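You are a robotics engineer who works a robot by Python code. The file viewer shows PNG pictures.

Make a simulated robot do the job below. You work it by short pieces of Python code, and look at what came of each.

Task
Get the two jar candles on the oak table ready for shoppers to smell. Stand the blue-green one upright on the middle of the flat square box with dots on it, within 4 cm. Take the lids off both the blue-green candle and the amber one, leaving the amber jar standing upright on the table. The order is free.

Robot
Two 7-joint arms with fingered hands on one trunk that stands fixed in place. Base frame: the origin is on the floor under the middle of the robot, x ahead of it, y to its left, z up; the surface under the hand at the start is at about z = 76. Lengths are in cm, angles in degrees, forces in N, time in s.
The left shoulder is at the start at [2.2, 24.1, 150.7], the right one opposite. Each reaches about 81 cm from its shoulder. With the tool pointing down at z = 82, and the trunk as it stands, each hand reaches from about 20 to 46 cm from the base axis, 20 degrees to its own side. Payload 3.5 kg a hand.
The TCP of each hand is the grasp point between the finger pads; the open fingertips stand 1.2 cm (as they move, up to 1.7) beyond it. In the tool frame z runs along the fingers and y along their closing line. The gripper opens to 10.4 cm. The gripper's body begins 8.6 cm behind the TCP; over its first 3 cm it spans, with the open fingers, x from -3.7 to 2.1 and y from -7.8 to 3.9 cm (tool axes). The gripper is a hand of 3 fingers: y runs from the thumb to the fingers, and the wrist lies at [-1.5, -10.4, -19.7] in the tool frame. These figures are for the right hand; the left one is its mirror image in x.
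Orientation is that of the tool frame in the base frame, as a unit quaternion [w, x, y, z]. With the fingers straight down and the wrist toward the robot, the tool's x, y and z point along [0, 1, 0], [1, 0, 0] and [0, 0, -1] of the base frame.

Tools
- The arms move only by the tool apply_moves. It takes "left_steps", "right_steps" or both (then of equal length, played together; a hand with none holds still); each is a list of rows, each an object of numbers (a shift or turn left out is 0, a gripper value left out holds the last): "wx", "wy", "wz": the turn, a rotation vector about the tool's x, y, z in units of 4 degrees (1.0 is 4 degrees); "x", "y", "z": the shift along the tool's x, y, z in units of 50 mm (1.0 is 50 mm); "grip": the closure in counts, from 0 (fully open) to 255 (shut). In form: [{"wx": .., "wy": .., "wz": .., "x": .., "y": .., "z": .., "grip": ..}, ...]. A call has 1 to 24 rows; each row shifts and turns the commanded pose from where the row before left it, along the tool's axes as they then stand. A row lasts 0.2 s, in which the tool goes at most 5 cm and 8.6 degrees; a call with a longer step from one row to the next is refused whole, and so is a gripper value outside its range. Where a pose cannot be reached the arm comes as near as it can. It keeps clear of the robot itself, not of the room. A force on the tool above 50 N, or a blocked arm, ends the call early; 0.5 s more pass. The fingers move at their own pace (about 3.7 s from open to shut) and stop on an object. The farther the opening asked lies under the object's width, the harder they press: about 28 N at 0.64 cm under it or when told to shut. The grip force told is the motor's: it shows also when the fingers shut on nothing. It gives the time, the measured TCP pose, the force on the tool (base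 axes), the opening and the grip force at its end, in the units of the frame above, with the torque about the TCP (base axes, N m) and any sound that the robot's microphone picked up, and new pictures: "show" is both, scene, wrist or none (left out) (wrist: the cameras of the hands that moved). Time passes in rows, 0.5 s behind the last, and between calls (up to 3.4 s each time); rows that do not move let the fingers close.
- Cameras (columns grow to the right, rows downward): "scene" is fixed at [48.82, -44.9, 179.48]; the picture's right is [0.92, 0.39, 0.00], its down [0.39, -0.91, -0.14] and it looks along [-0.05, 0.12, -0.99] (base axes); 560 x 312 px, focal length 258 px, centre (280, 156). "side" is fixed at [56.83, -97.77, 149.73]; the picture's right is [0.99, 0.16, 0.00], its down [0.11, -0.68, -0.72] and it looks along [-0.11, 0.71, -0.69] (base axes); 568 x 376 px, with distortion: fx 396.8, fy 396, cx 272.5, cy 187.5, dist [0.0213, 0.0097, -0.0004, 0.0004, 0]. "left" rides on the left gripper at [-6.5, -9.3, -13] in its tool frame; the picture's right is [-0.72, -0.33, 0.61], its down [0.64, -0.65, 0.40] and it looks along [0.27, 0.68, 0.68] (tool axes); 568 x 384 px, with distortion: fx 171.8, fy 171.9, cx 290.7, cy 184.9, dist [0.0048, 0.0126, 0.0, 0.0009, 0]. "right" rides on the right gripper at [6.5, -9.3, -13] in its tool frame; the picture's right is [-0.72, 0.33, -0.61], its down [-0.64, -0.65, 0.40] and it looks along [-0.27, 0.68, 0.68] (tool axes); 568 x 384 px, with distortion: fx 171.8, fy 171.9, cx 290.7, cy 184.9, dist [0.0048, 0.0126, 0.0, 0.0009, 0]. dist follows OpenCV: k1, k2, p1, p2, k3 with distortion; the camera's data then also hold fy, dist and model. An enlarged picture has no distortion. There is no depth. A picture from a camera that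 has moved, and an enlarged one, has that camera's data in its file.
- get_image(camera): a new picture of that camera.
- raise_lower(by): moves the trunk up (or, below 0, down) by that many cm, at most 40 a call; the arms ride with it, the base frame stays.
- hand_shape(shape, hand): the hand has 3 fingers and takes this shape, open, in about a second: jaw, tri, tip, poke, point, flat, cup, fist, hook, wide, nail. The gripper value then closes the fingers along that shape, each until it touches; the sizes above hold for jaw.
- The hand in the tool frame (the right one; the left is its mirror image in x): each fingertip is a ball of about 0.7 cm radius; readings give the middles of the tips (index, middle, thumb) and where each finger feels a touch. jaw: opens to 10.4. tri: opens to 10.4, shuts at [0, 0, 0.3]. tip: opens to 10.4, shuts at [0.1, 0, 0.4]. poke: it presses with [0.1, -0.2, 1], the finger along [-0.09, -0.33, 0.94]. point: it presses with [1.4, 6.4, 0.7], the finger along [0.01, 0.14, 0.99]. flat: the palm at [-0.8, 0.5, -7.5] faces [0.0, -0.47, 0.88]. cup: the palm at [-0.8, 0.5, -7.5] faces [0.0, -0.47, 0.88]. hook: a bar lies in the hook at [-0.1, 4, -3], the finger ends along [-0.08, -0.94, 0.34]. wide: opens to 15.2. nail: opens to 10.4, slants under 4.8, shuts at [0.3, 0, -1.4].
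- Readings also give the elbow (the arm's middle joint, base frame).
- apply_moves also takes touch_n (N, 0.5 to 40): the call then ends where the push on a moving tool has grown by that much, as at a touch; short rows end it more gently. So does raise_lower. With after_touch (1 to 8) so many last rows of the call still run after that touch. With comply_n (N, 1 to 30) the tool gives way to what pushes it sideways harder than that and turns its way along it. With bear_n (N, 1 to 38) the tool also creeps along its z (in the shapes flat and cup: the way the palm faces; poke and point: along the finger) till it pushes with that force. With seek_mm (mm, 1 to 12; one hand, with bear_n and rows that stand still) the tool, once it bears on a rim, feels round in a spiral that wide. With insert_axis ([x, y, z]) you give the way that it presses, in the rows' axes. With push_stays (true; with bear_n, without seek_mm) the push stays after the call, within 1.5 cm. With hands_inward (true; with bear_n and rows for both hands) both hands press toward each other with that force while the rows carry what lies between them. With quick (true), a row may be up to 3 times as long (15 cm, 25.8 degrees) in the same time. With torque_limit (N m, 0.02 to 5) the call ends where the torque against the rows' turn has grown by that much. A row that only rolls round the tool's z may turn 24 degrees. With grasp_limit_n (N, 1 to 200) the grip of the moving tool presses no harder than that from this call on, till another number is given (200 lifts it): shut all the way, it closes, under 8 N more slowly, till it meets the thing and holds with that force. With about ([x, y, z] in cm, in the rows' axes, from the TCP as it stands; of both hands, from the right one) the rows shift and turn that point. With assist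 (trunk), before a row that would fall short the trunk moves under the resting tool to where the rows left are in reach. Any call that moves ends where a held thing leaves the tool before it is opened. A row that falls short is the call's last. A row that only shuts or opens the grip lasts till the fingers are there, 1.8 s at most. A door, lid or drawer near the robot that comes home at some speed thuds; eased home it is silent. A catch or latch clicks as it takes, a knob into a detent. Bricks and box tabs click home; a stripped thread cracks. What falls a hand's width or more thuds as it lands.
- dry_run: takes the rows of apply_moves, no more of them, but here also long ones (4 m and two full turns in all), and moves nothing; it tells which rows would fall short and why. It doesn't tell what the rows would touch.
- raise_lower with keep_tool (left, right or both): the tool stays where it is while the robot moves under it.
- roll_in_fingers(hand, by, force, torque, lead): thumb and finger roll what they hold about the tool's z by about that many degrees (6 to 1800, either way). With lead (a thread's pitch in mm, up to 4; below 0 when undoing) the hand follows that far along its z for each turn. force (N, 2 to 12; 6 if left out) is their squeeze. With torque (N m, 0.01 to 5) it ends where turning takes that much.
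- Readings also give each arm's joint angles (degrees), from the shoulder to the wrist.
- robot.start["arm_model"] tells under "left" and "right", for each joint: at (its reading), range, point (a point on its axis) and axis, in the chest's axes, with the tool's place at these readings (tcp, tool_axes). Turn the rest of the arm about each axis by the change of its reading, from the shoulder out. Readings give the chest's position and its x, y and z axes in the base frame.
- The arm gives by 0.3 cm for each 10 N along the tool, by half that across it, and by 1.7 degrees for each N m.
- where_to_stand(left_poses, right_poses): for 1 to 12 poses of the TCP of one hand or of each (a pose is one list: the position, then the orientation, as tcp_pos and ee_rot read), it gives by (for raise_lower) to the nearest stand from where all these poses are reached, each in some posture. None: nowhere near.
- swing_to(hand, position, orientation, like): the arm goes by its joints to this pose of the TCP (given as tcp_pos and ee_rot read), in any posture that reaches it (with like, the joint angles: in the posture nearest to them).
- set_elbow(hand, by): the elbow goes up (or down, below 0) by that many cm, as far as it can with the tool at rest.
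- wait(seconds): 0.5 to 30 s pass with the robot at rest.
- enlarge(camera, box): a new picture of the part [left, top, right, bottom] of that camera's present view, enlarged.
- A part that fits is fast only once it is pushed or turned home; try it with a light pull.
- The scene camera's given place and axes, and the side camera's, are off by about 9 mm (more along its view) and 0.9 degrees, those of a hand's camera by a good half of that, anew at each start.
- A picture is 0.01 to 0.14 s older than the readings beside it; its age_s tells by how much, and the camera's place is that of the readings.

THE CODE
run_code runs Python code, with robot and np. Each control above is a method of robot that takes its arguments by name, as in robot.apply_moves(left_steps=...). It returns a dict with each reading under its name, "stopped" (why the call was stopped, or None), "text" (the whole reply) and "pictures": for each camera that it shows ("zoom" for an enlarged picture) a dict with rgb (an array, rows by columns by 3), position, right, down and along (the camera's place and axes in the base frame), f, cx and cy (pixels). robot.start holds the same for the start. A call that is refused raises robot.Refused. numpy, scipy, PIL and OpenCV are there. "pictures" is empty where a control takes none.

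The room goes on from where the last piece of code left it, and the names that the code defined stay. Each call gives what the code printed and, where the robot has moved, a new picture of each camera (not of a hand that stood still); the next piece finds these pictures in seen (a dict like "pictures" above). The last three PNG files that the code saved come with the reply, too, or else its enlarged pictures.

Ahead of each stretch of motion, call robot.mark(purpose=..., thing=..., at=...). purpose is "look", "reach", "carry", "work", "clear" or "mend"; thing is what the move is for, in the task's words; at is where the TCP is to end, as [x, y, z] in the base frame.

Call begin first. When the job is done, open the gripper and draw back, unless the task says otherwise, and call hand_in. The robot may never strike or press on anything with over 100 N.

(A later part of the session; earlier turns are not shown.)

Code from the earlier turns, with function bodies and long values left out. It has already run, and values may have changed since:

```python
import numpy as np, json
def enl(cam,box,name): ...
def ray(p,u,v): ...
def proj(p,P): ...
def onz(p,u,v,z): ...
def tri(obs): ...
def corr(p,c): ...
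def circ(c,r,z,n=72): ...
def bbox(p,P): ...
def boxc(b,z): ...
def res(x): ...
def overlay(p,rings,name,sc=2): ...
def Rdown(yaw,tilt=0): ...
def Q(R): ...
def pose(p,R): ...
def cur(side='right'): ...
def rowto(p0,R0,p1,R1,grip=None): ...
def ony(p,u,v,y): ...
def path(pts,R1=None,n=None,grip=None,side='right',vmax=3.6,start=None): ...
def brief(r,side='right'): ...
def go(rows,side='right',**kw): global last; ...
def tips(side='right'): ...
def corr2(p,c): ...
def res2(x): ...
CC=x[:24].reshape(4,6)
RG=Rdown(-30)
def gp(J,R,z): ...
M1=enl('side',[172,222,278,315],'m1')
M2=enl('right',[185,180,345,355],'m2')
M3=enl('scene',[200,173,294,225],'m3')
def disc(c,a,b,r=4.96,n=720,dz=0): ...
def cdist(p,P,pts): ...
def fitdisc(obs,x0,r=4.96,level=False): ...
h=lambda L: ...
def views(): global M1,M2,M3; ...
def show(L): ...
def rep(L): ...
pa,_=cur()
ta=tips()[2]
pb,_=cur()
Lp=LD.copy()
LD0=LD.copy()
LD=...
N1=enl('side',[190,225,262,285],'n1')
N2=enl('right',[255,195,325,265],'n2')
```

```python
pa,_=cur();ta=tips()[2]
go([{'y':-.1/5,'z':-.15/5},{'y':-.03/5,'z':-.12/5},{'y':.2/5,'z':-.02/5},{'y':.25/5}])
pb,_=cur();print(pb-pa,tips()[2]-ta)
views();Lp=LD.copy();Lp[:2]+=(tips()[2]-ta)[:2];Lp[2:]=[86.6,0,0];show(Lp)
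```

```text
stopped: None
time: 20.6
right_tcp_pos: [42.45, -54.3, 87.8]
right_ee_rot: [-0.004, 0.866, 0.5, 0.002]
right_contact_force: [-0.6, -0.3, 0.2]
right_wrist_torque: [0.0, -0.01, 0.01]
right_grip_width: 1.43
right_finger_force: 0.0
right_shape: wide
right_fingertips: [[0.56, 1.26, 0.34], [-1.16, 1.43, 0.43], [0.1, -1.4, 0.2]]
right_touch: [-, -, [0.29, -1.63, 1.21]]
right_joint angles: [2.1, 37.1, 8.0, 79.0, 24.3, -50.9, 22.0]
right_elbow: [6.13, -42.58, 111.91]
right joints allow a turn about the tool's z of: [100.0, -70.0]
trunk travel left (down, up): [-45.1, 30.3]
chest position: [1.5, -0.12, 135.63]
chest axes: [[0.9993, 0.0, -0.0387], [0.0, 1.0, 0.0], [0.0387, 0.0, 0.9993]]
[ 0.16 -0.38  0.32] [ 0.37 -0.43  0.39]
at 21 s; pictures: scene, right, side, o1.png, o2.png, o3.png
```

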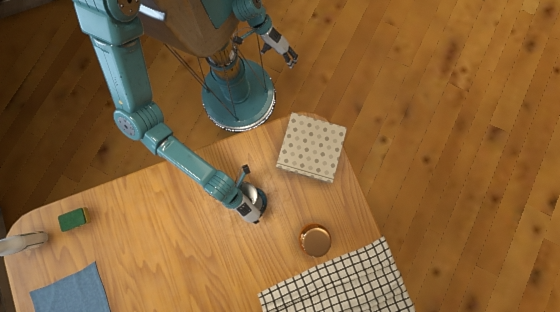

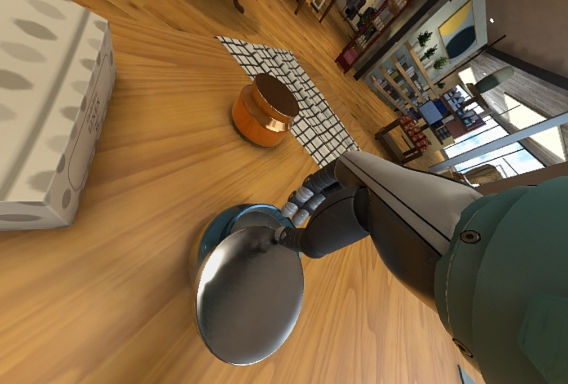

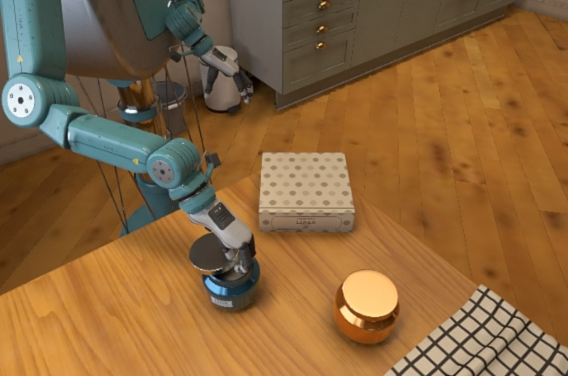

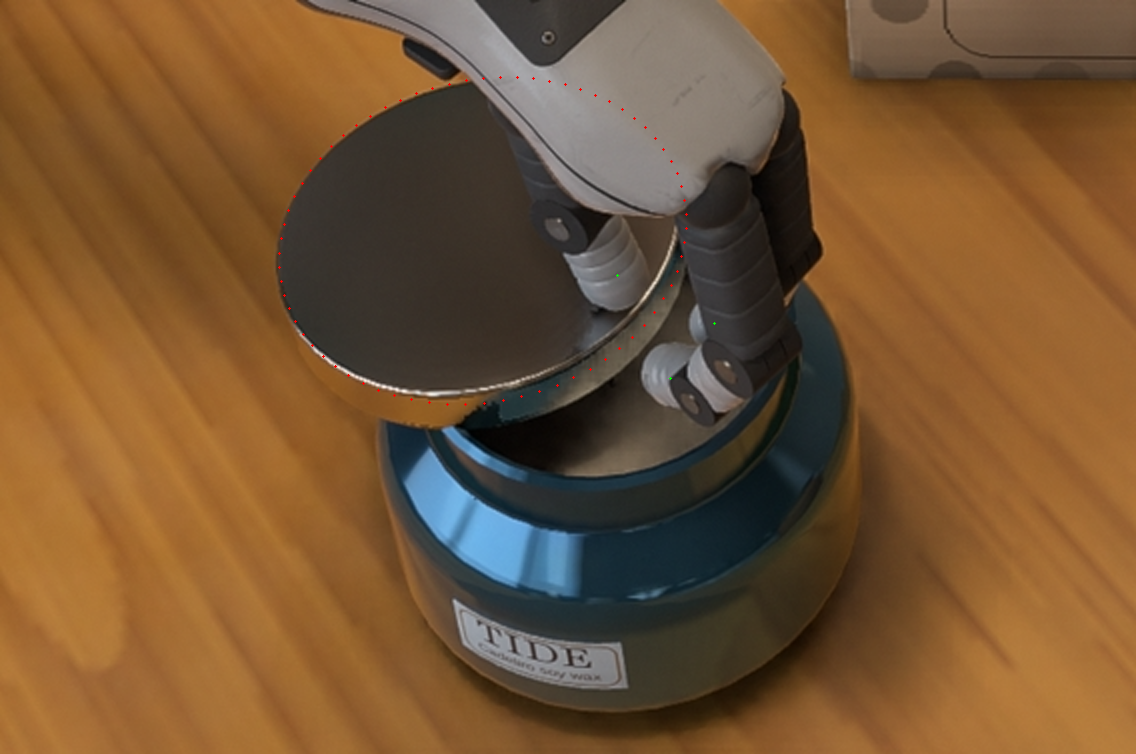

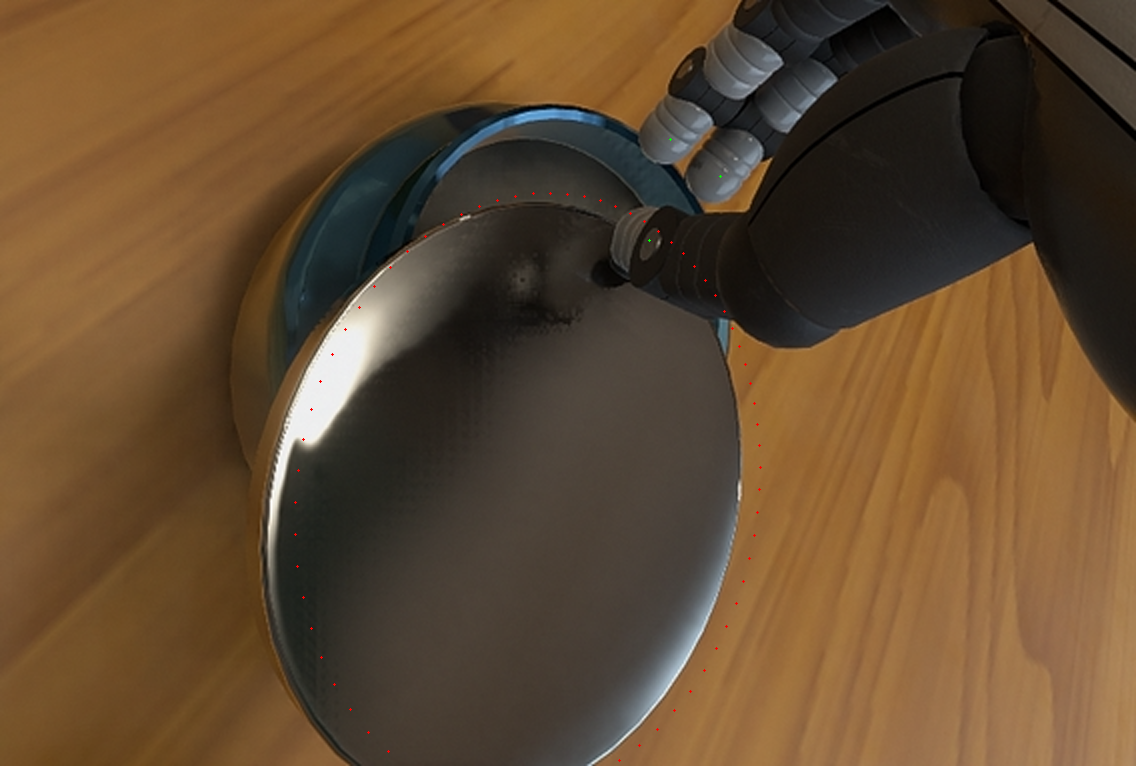

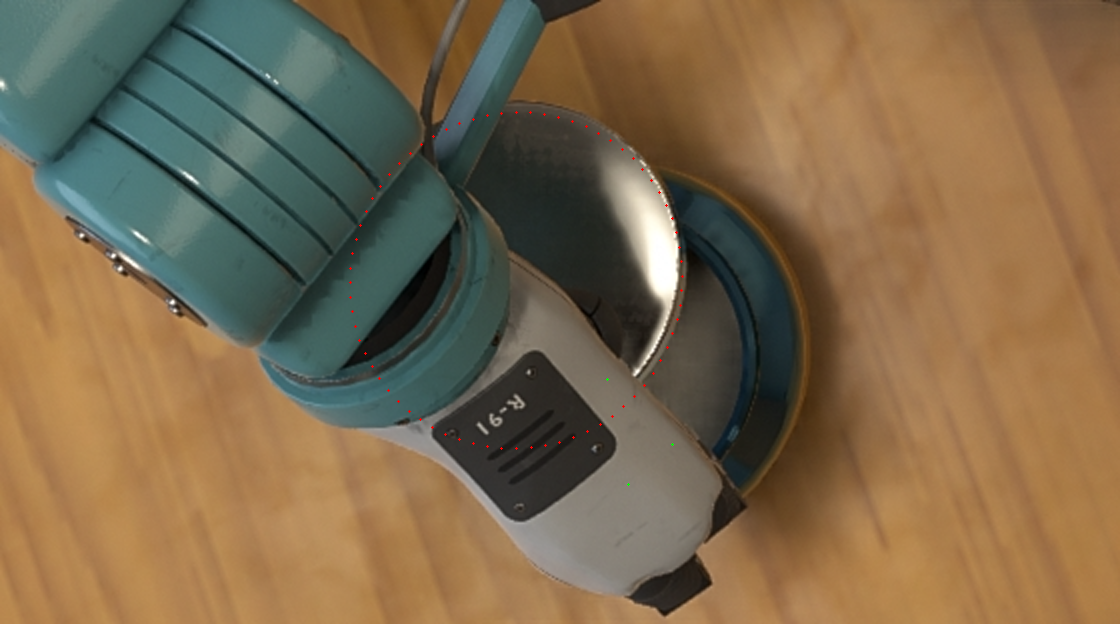

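```python
LD0=LD.copy()
LD=fitdisc([(corr2(M1,CC[0]),h([(470,82),(350,135),(277,260),(297,328),(350,375),(430,394),(500,387),(590,356),(645,300),(677,230)])),
 (corr2(M2,CC[3]),h([(535,202),(465,217),(345,310),(280,435),(266,550),(290,665),(350,762),(598,760),(690,660),(741,490),(610,217)])),
 (corr2(M3,CC[1]),h([(520,100),(580,113),(652,170),(684,255),(670,325),(637,376)]))],LD0)
rep(LD)
```

```text
fit [ 37.29 -51.73  86.3   -1.11  -4.01] rms 0.9506135776475422
top in tool [-0.36 -5.74  1.52] bottom-rim (tool axes) [-0.22 -3.67  0.37] normal [-0.02 -0.07 -1.  ]
tips in lid [[ 0.93  7.07 -0.64]
 [-0.79  7.24 -0.56]
 [ 0.48  4.43 -0.99]]
at 21 s; pictures: none, as the robot has not moved
```

```python
pa,_=cur();ta=tips()[2]
go([{'y':.06/5,'z':.14/5},{'y':.1/5,'z':.11/5},{'y':.18/5},{'y':.18/5}])
pb,_=cur();print(pb-pa,tips()[2]-ta)
views();Lp=LD.copy();Lp[:2]+=(tips()[2]-ta)[:2];Lp[2:]=[86.6,0,0];show(Lp)
```

```text
stopped: None
time: 21.8
right_tcp_pos: [42.96, -54.36, 87.46]
right_ee_rot: [-0.004, 0.865, 0.501, 0.003]
right_contact_force: [-0.1, -0.3, -0.3]
right_wrist_torque: [-0.03, 0.04, -0.03]
right_grip_width: 1.21
right_finger_force: 0.1
right_shape: wide
right_fingertips: [[0.56, 1.26, 0.34], [-1.16, 1.43, 0.43], [-0.06, -1.56, 0.34]]
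right_touch: [-, -, [0.25, -1.78, 1.37]]
right_joint angles: [3.5, 37.0, 7.4, 77.0, 24.5, -50.1, 21.3]
right_elbow: [6.65, -42.85, 111.73]
right joints allow a turn about the tool's z of: [100.0, -70.0]
trunk travel left (down, up): [-45.1, 30.3]
chest position: [1.51, -0.12, 135.63]
chest axes: [[0.9992, 0.0, -0.0388], [0.0, 1.0, 0.0], [0.0388, 0.0, 0.9992]]
[ 0.51 -0.06 -0.34] [ 0.29 -0.12 -0.48]
at 22 s; pictures: scene, right, side, o1.png, o2.png, o3.png
```

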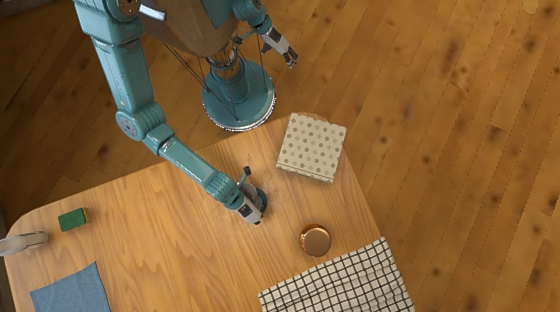

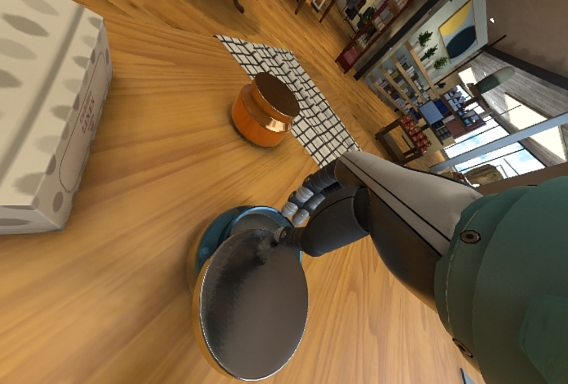

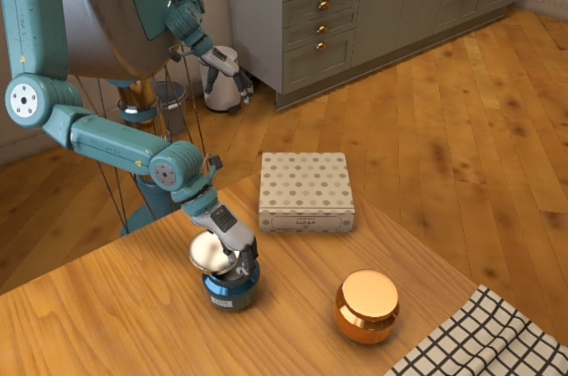

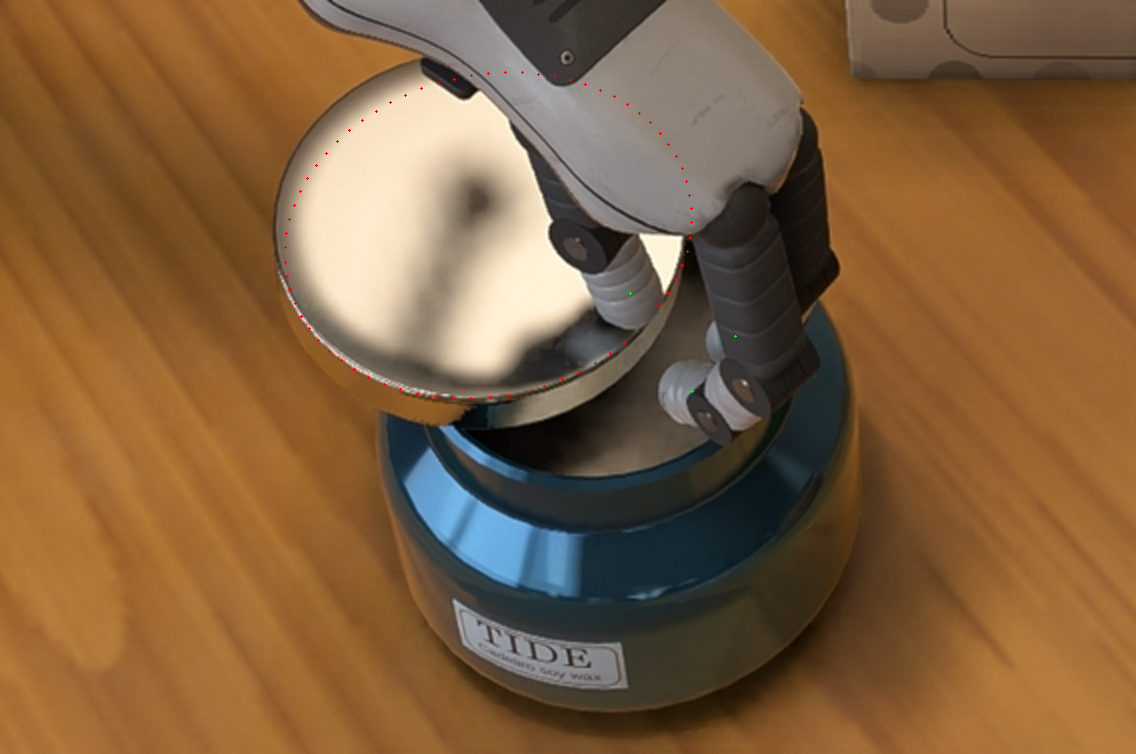

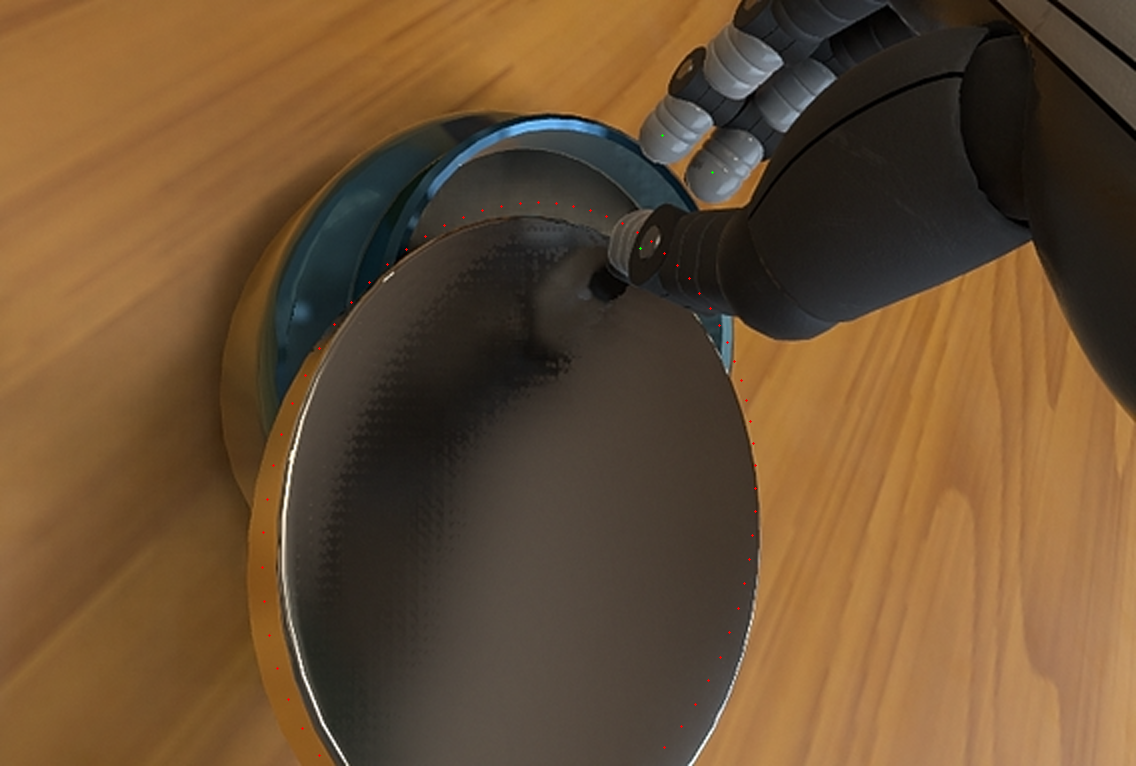

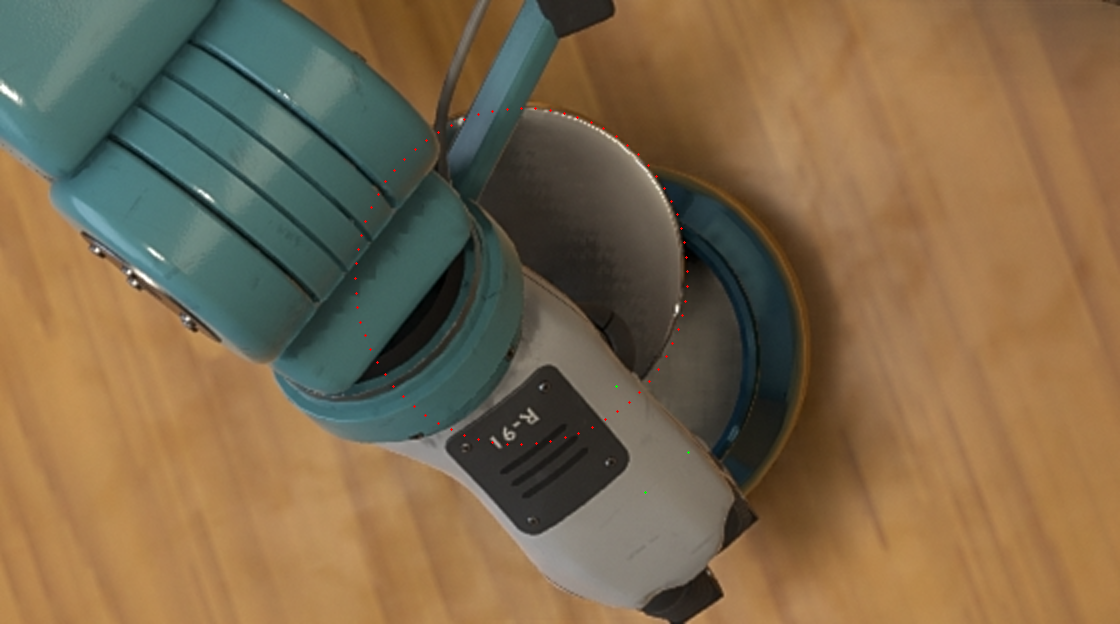

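```python
LD0=LD.copy()
LD=fitdisc([(corr2(M1,CC[0]),h([(420,59),(315,120),(274,225),(296,310),(355,368),(430,397),(500,399),(590,368),(650,322),(684,245)])),
 (corr2(M2,CC[3]),h([(530,216),(440,236),(388,275),(320,370),(290,460),(281,560),(300,680),(342,762),(692,762),(745,655),(760,540),(710,335),(600,232)])),
 (corr2(M3,CC[1]),h([(530,108),(580,119),(652,175),(683,260),(672,325),(642,375)]))],LD0)
rep(LD)
```

```text
fit [ 37.46 -51.88  86.99   5.47   8.21] rms 0.9816304002273681
top in tool [-0.59 -6.01  0.49] bottom-rim (tool axes) [-0.28 -3.8  -0.33] normal [-0.01  0.17 -0.99]
tips in lid [[ 1.18  7.14 -1.36]
 [-0.54  7.32 -1.31]
 [ 0.55  4.36 -0.89]]
at 22 s; pictures: none, as the robot has not moved
```

```python
pa,_=cur();ta=tips()[2]
go([{'y':0,'z':-.12/5},{'y':.1/5,'z':-.06/5},{'y':.15/5}])
pb,_=cur();print(pb-pa,tips()[2]-ta)
views();Lp=LD.copy();Lp[:2]+=(tips()[2]-ta)[:2];Lp[2:]=[86.6,0,0];show(Lp)
```

```text
stopped: None
time: 22.8
right_tcp_pos: [43.21, -54.62, 87.7]
right_ee_rot: [-0.004, 0.866, 0.5, 0.002]
right_contact_force: [0.8, 0.1, 0.3]
right_wrist_torque: [-0.02, 0.01, 0.0]
right_grip_width: 1.53
right_finger_force: 0.0
right_shape: wide
right_fingertips: [[0.56, 1.26, 0.34], [-1.16, 1.43, 0.43], [0.09, -1.51, 0.19]]
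right_joint angles: [4.1, 37.3, 7.3, 76.6, 24.7, -50.4, 21.0]
right_elbow: [6.82, -42.6, 111.96]
right joints allow a turn about the tool's z of: [100.0, -70.0]
trunk travel left (down, up): [-45.1, 30.3]
chest position: [1.5, -0.12, 135.63]
chest axes: [[0.9993, 0.0, -0.0387], [0.0, 1.0, 0.0], [0.0387, 0.0, 0.9993]]
[ 0.25 -0.26  0.24] [ 0.37 -0.15  0.39]
at 23 s; pictures: scene, right, side, o1.png, o2.png, o3.png
```

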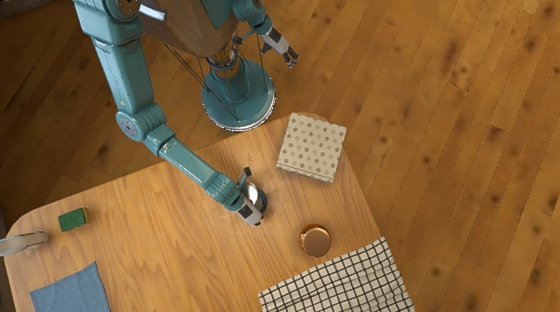

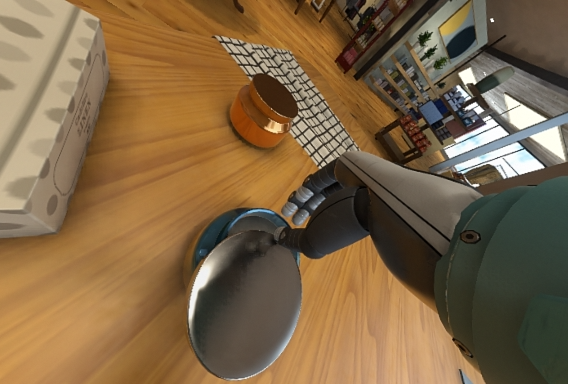

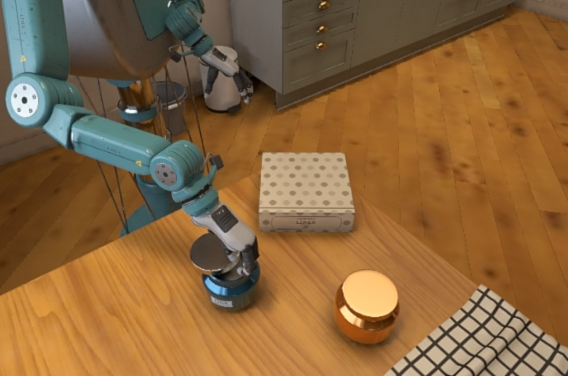

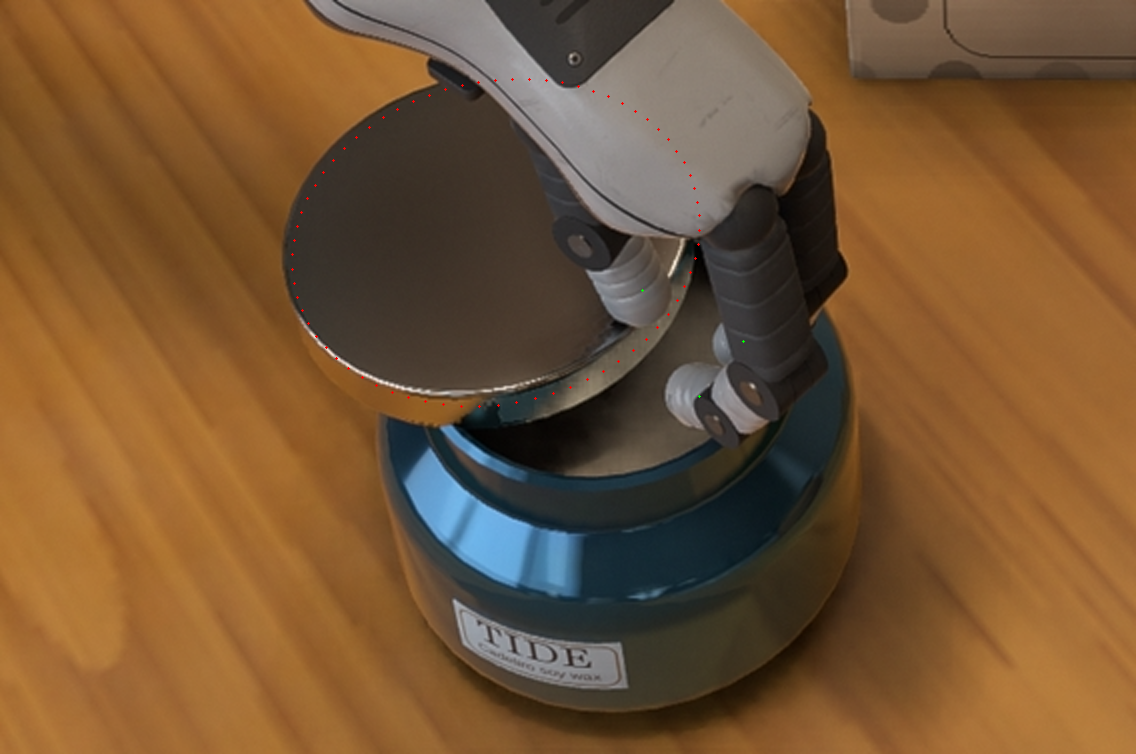

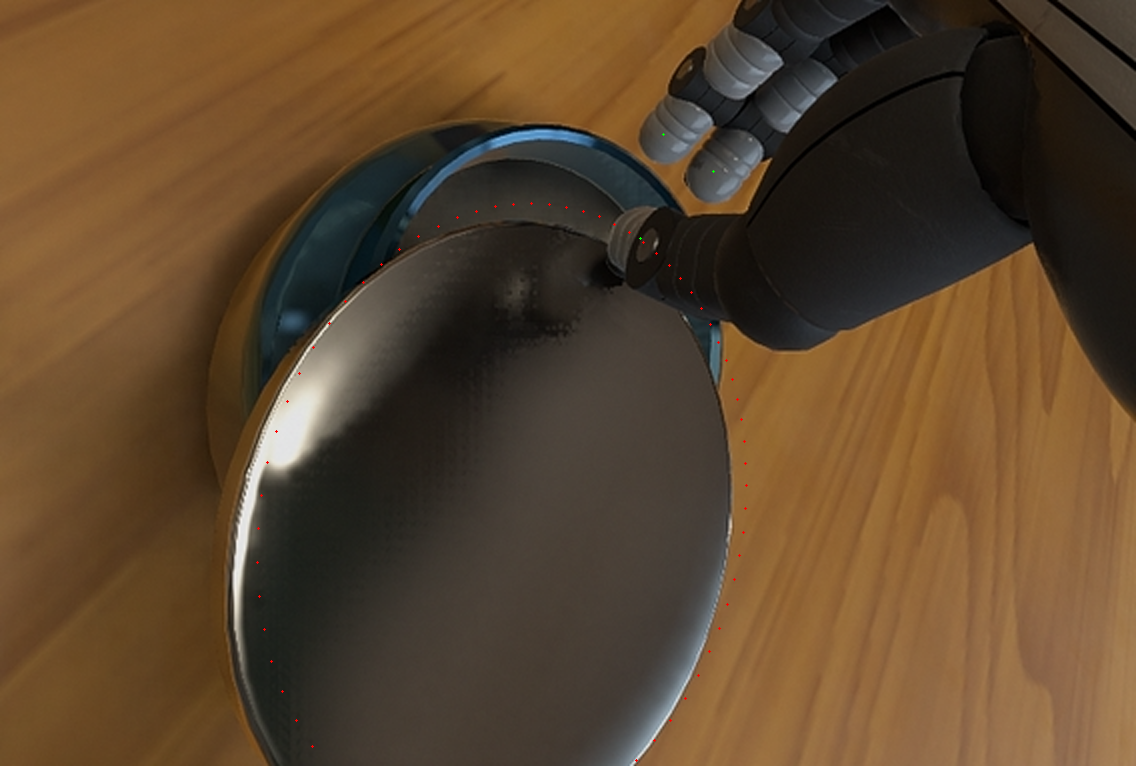

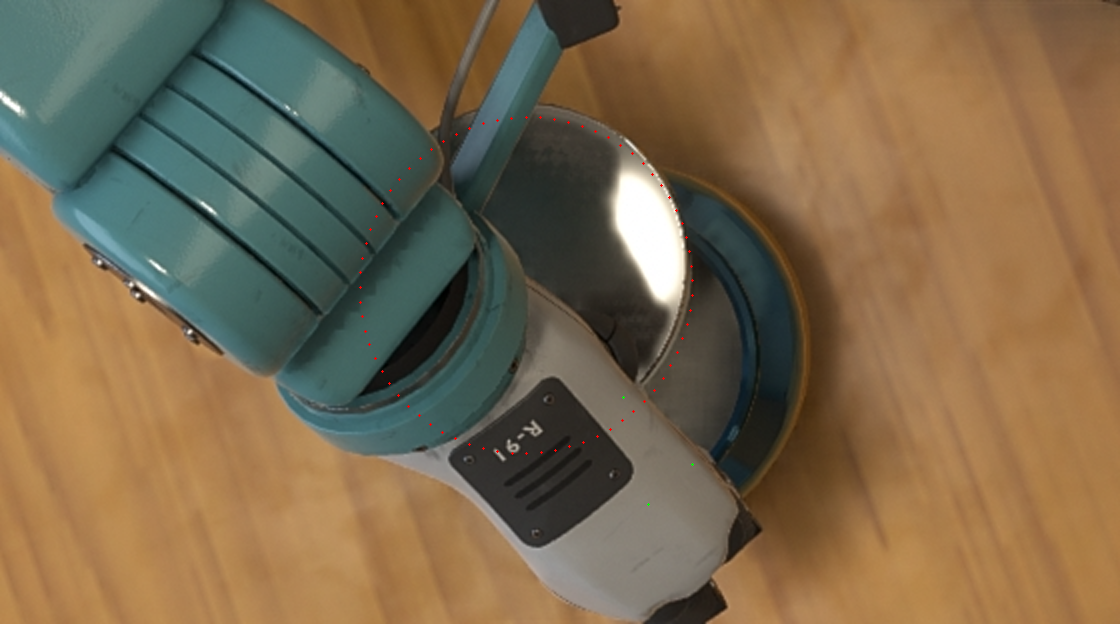

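```python
LD0=LD.copy()
LD=fitdisc([(corr2(M1,CC[0]),h([(435,84),(335,145),(283,255),(302,322),(355,372),(430,392),(500,389),(590,360),(688,245)])),
 (corr2(M2,CC[3]),h([(515,221),(430,240),(320,326),(255,450),(232,590),(245,690),(277,764),(637,762),(700,655),(731,510),(683,317),(600,241)])),
 (corr2(M3,CC[1]),h([(545,104),(590,118),(655,172),(688,260),(675,330),(642,383)]))],LD0)
rep(LD)
N1=enl('side',[190,225,262,285],'n1');N2=enl('right',[255,195,325,265],'n2')
overlay(corr2(N1,CC[0]),[disc(LD[:3],*LD[3:],n=72),tips()],'n1')
overlay(corr2(N2,CC[3]),[disc(LD[:3],*LD[3:],n=72),tips()],'n2')
```

```text
fit [ 37.5  -51.75  86.46   0.2   -0.87] rms 1.1778251695778694
top in tool [-0.38 -6.37  1.27] bottom-rim (tool axes) [-0.15 -3.56  0.21] normal [-0.01 -0.01 -1.  ]
tips in lid [[ 0.95  7.65 -0.8 ]
 [-0.77  7.82 -0.71]
 [ 0.48  4.88 -1.  ]]
n1 2486.0 575.1 -235.3 (377, 568, 3)
n2 941.9 287.7 -55.5 (383, 568, 3)
at 23 s; pictures: n1.png, n2.png
```

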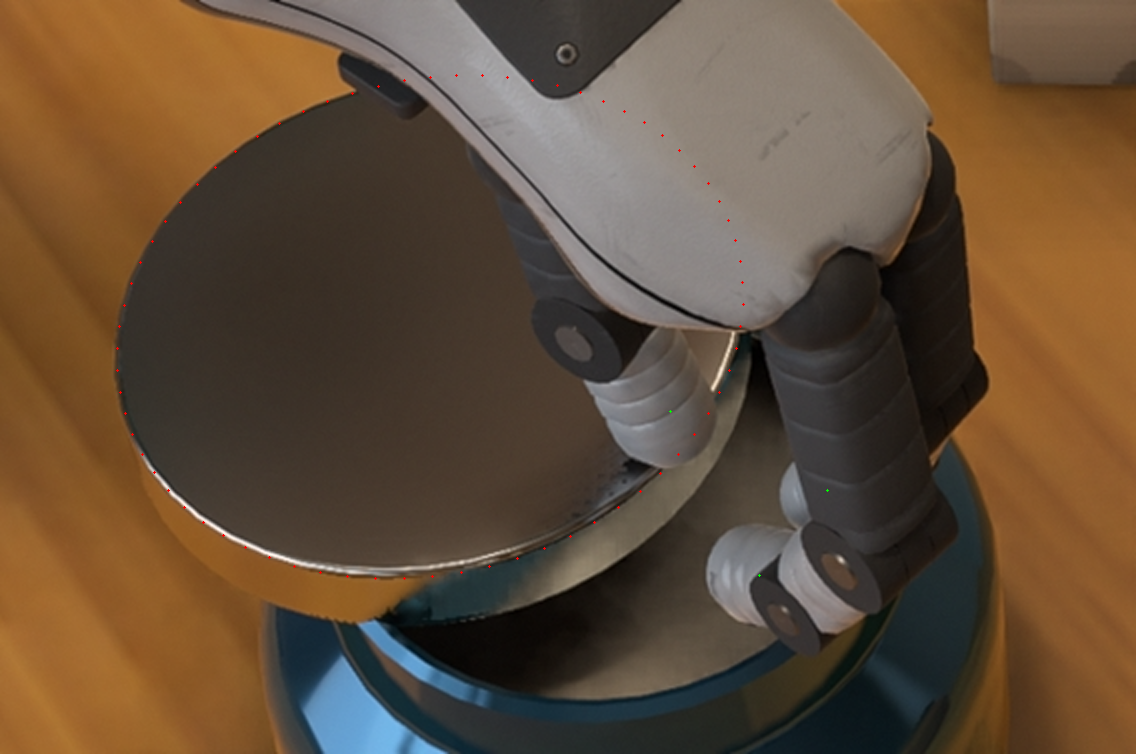

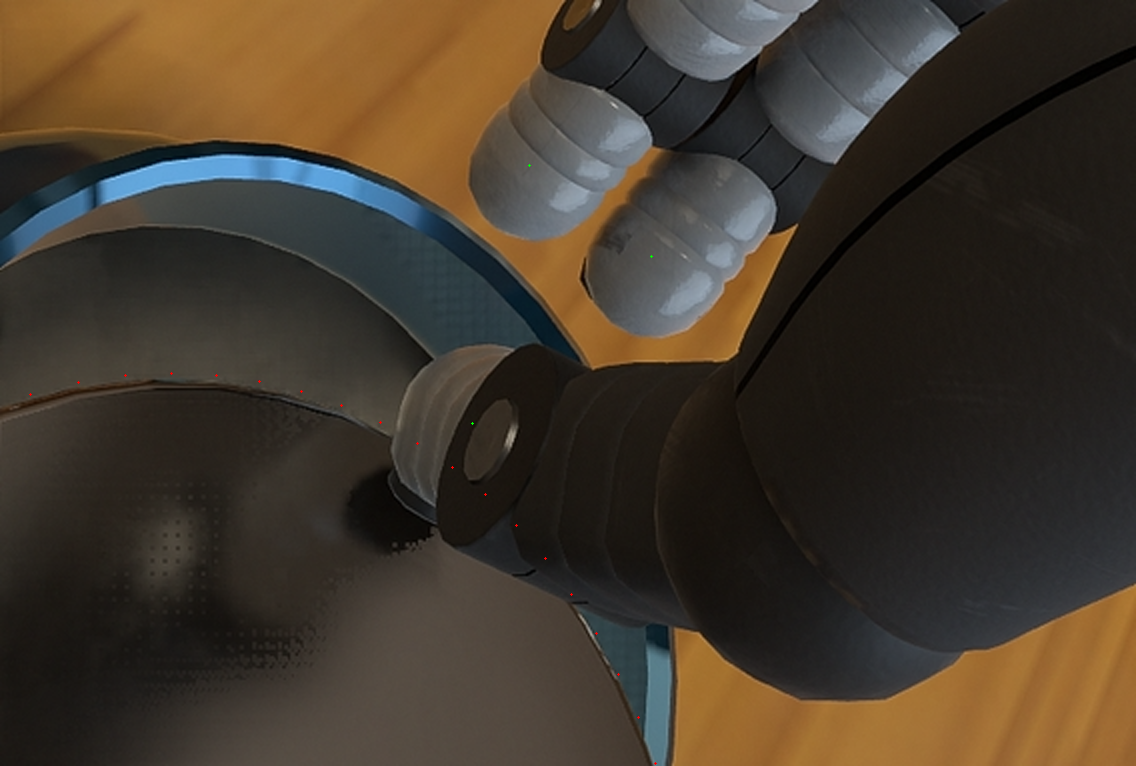

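```python
pa,_=cur();ta=tips()[2]
robot.mark(purpose='mend',thing='lid of the blue-green candle',at=[42.3,-54.1,88.7])
W=np.array([(0,0),(-.17,.18),(-.38,.46),(-.55,.64),(-.7,.79),(-.87,.92),(-1.03,1.02)])
go([{'y':float(a/5),'z':float(-b/5)} for a,b in np.diff(W,axis=0)])
pb,_=cur();print(pb-pa,tips()[2]-ta)
views();Lp=np.array([37.1,-51.5,85.7,-12.5,-21.6]);show(Lp)
```

```text
stopped: None
time: 24.4
right_tcp_pos: [42.38, -54.08, 88.69]
right_ee_rot: [-0.004, 0.866, 0.5, 0.002]
right_contact_force: [-0.1, -0.2, 0.3]
right_wrist_torque: [0.01, 0.03, -0.01]
right_grip_width: 1.18
right_finger_force: 0.0
right_shape: wide
right_fingertips: [[0.56, 1.26, 0.34], [-1.16, 1.43, 0.43], [-0.08, -1.58, 0.3]]
right_joint angles: [1.3, 37.6, 8.7, 81.3, 24.3, -52.6, 22.6]
right_elbow: [6.09, -43.1, 111.85]
right joints allow a turn about the tool's z of: [110.0, -80.0]
trunk travel left (down, up): [-45.1, 30.3]
chest position: [1.51, -0.12, 135.63]
chest axes: [[0.9992, 0.0, -0.0388], [0.0, 1.0, 0.0], [0.0388, 0.0, 0.9992]]
[-0.83  0.54  0.99] [-0.98  0.43  0.88]
at 25 s; pictures: scene, right, side, o1.png, o2.png, o3.png
```

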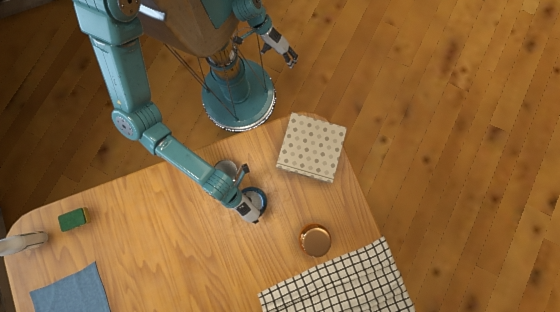

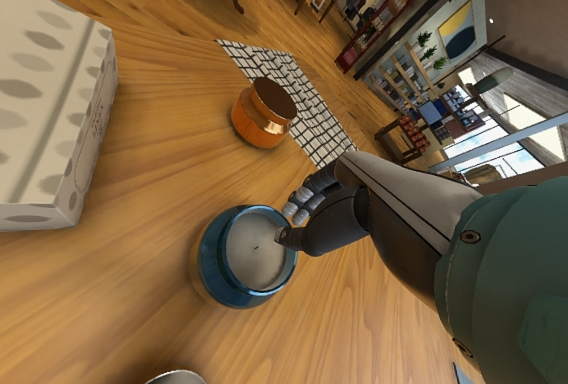

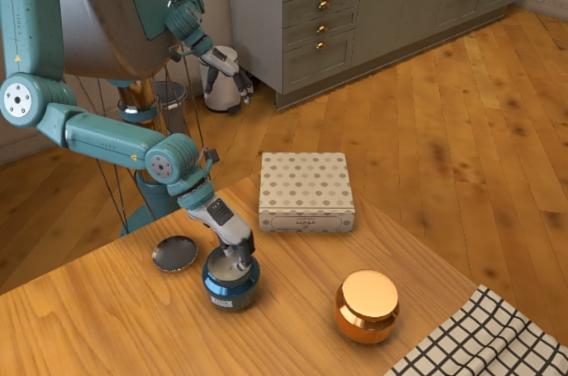

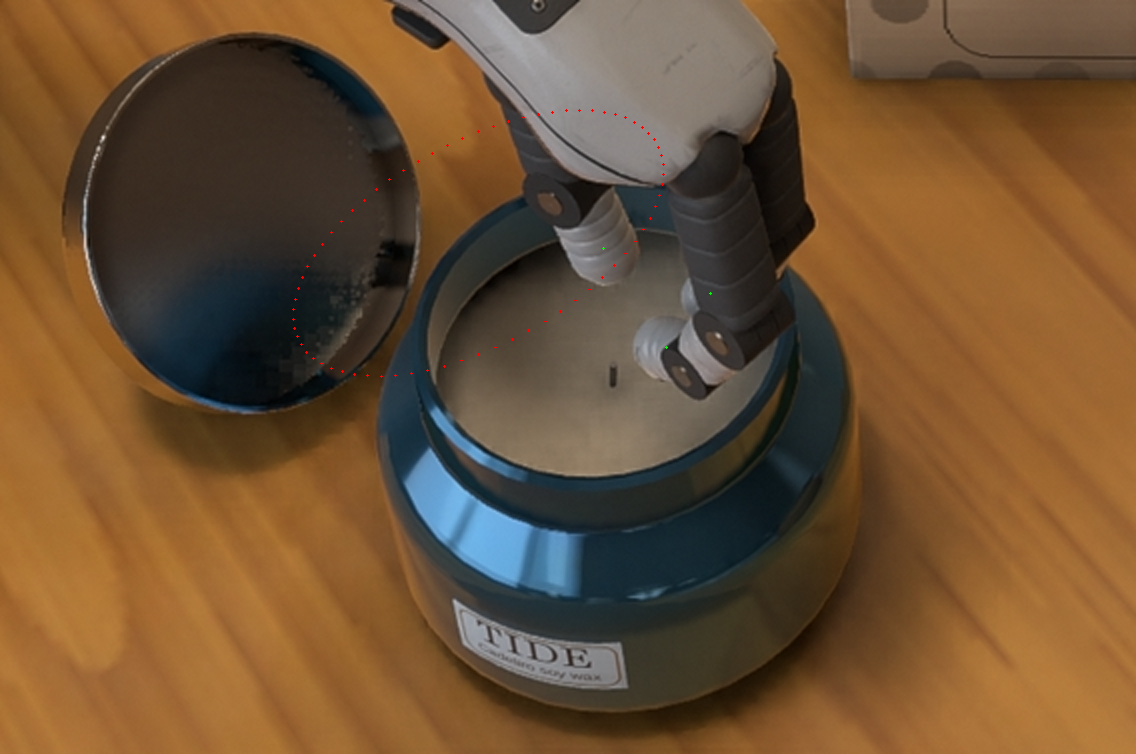

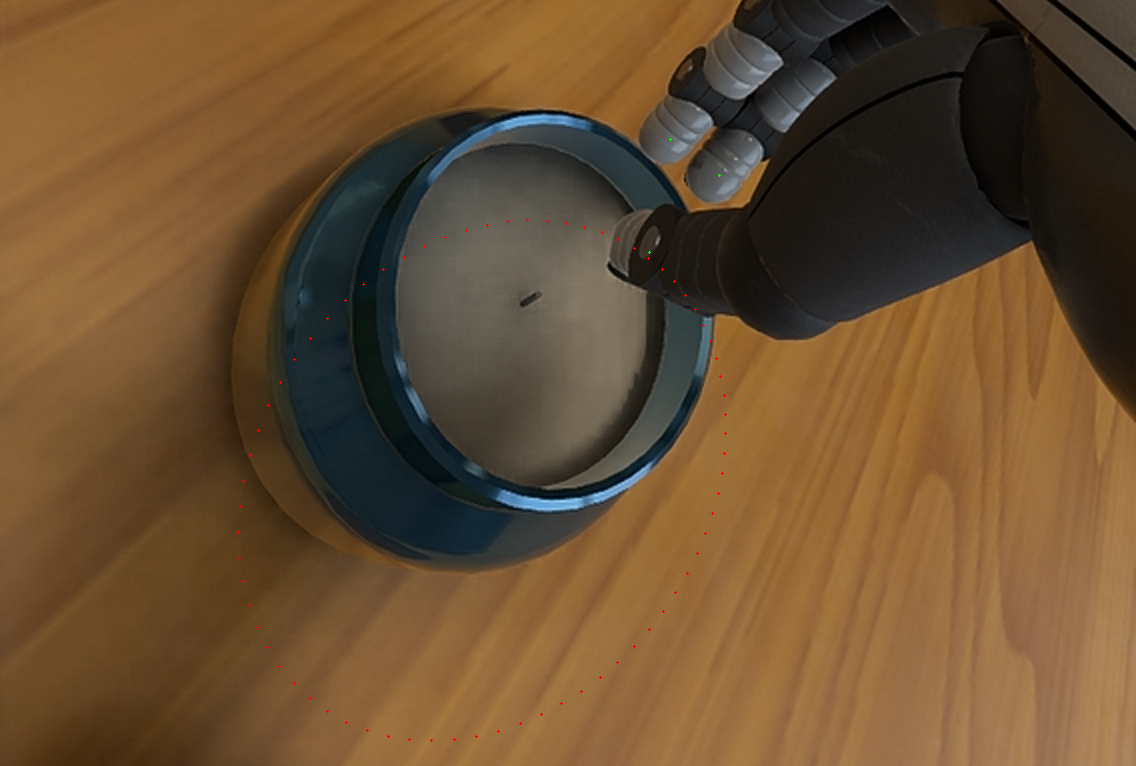

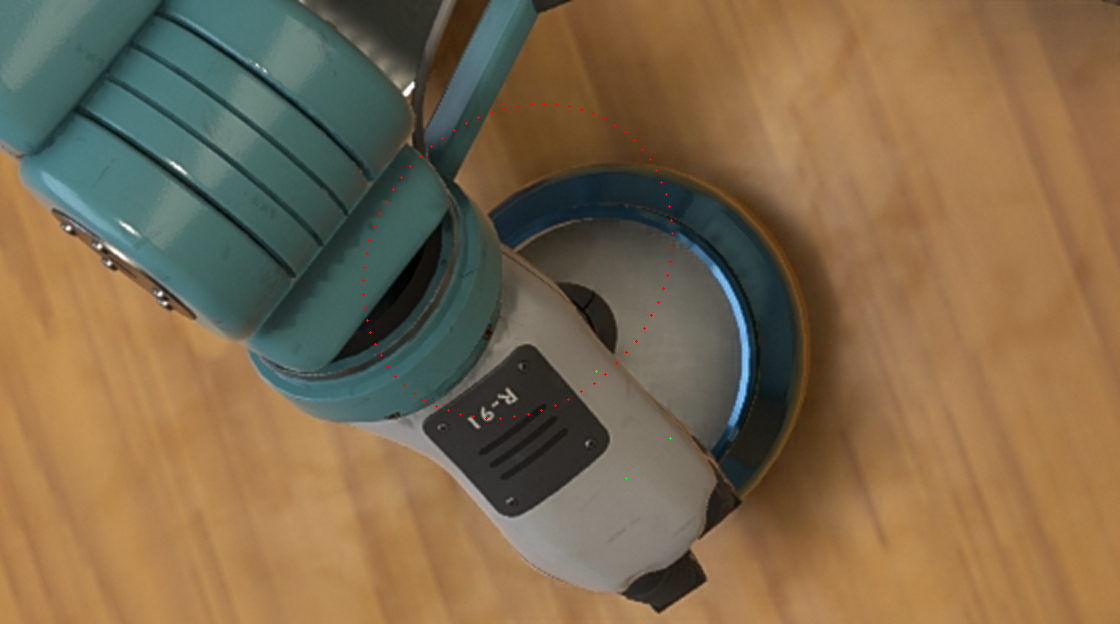

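```python
last=robot.wait(seconds=1.0);brief(last)
N1=enl('side',[130,205,280,315],'n1');N3=enl('scene',[180,140,300,215],'n3')
```

```text
stopped: None
time: 26.1
right_tcp_pos: [42.38, -54.09, 88.7]
right_ee_rot: [-0.004, 0.866, 0.5, 0.002]
right_contact_force: [-0.4, 0.4, 0.1]
right_mean force: [-0.14, -0.19, 0.11]
right_wrist_torque: [0.01, 0.02, 0.02]
right_grip_width: 1.18
right_finger_force: 0.1
right_shape: wide
right_fingertips: [[0.56, 1.26, 0.34], [-1.16, 1.43, 0.43], [-0.08, -1.58, 0.3]]
right_joint angles: [1.3, 37.6, 8.7, 81.3, 24.4, -52.6, 22.6]
right_elbow: [6.09, -43.1, 111.85]
trunk travel left (down, up): [-45.1, 30.3]
chest position: [1.5, -0.12, 135.63]
chest axes: [[0.9993, 0.0, -0.0387], [0.0, 1.0, 0.0], [0.0387, 0.0, 0.9993]]
n1 1358.3 514.4 -60.2 (377, 568, 3)
n3 1075.1 446.4 66.6 (312, 560, 3)
at 26 s; pictures: scene, side, n1.png, n3.png
```

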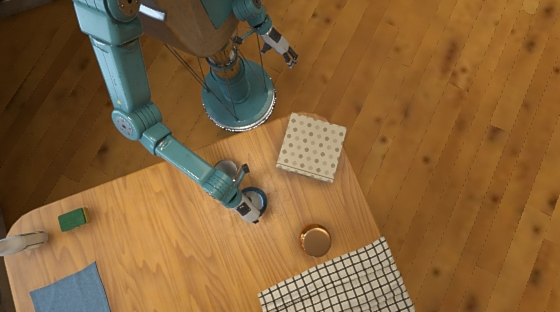

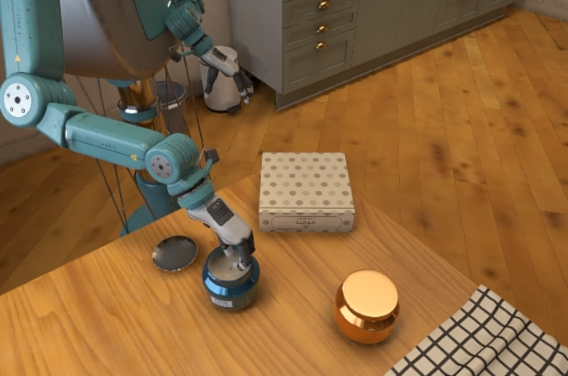

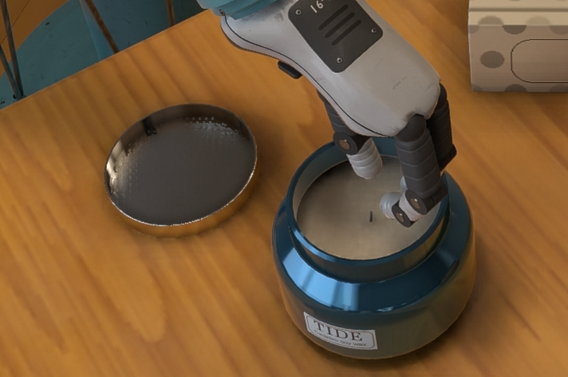

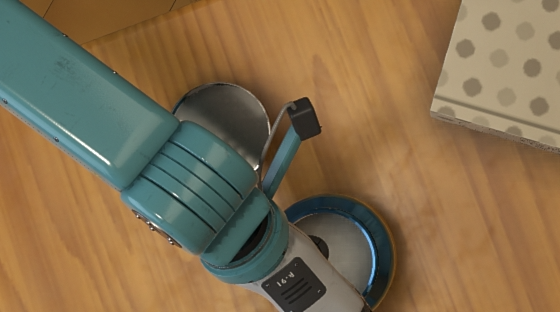

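```python
JB=np.array([40.72,-53.37,85.22])
PN=np.array([JB[0],JB[1],84.55])+RG.apply([0.14,-1.0,0])
robot.mark(purpose='reach',thing='blue-green candle',at=list(PN))
rows=path([PN+[0,0,3.6]],RG,n=13,grip=47)
r=go(rows)
if r['right_grip_width']>11.8:
    r=go(path([PN],RG,n=4),touch_n=6)
    if not r['stopped']:
        go([{'grip':150}],grasp_limit_n=3)
print(tips())
H6=enl('side',[175,215,295,320],'h6');Rz=enl('right',[190,130,420,350],'rz')
```

```text
stopped: None
time: 30.1
right_tcp_pos: [39.94, -52.85, 88.21]
right_ee_rot: [0.002, 0.866, 0.5, 0.002]
right_contact_force: [-0.4, 0.8, 0.6]
right_wrist_torque: [0.02, 0.0, 0.02]
right_grip_width: 12.42
right_finger_force: 0.0
right_shape: wide
right_fingertips: [[0.66, 6.81, -0.38], [-1.04, 6.92, -0.27], [0.0, -6.98, -0.38]]
right_joint angles: [-5.2, 36.2, 11.0, 87.9, 22.1, -52.8, 25.2]
right_elbow: [3.26, -42.22, 111.24]
right joints allow a turn about the tool's z of: [120.0, -90.0]
trunk travel left (down, up): [-45.1, 30.3]
chest position: [1.5, -0.12, 135.63]
chest axes: [[0.9993, 0.0, -0.0387], [0.0, 1.0, 0.0], [0.0387, 0.0, 0.9993]]
stopped: None
time: 31.9
right_tcp_pos: [39.73, -52.59, 84.52]
right_ee_rot: [0.001, 0.866, 0.5, -0.003]
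right_contact_force: [-0.2, -0.8, 0.8]
right_wrist_torque: [-0.02, 0.01, 0.03]
right_grip_width: 12.42
right_finger_force: 0.0
right_shape: wide
right_fingertips: [[0.66, 6.81, -0.38], [-1.04, 6.92, -0.27], [0.0, -6.98, -0.38]]
right_joint angles: [-3.2, 33.8, 8.6, 80.6, 20.0, -47.1, 24.0]
right_elbow: [4.1, -41.16, 110.54]
right joints allow a turn about the tool's z of: [110.0, -80.0]
trunk travel left (down, up): [-45.1, 30.3]
chest position: [1.51, -0.12, 135.63]
chest axes: [[0.9992, 0.0, -0.0387], [0.0, 1.0, 0.0], [0.0387, 0.0, 0.9992]]
stopped: None
time: 37.1
right_tcp_pos: [40.0, -52.57, 84.42]
right_ee_rot: [-0.002, 0.866, 0.5, 0.001]
right_contact_force: [3.1, -1.7, 1.1]
right_mean force: [1.97, -1.02, 1.05]
right_wrist_torque: [-0.04, -0.01, -0.01]
right_grip_width: 9.42
right_finger_force: 3.6
right_shape: wide
right_fingertips: [[0.61, 6.04, 0.2], [-1.23, 6.07, 0.33], [0.09, -4.54, 0.43]]
right_touch: [[0.6, 5.39, -0.59], [-0.94, 5.43, 0.33], -]
right_joint angles: [-3.1, 33.9, 8.7, 80.5, 20.7, -47.0, 23.8]
right_elbow: [3.84, -41.16, 110.56]
right joints allow a turn about the tool's z of: [110.0, -80.0]
trunk travel left (down, up): [-45.1, 30.3]
chest position: [1.52, -0.12, 135.63]
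chest axes: [[0.9992, 0.0, -0.0389], [0.0, 1.0, 0.0], [0.0389, 0.0, 0.9992]]
[[ 45.54 -55.06  84.21]
 [ 44.64 -56.67  84.07]
 [ 36.11 -50.22  84.  ]]
h6 1423.4 418.2 -98.7 (377, 568, 3)
rz 302.6 259.6 96.5 (383, 568, 3)
at 38 s; pictures: scene, right, side, h6.png, rz.png
```

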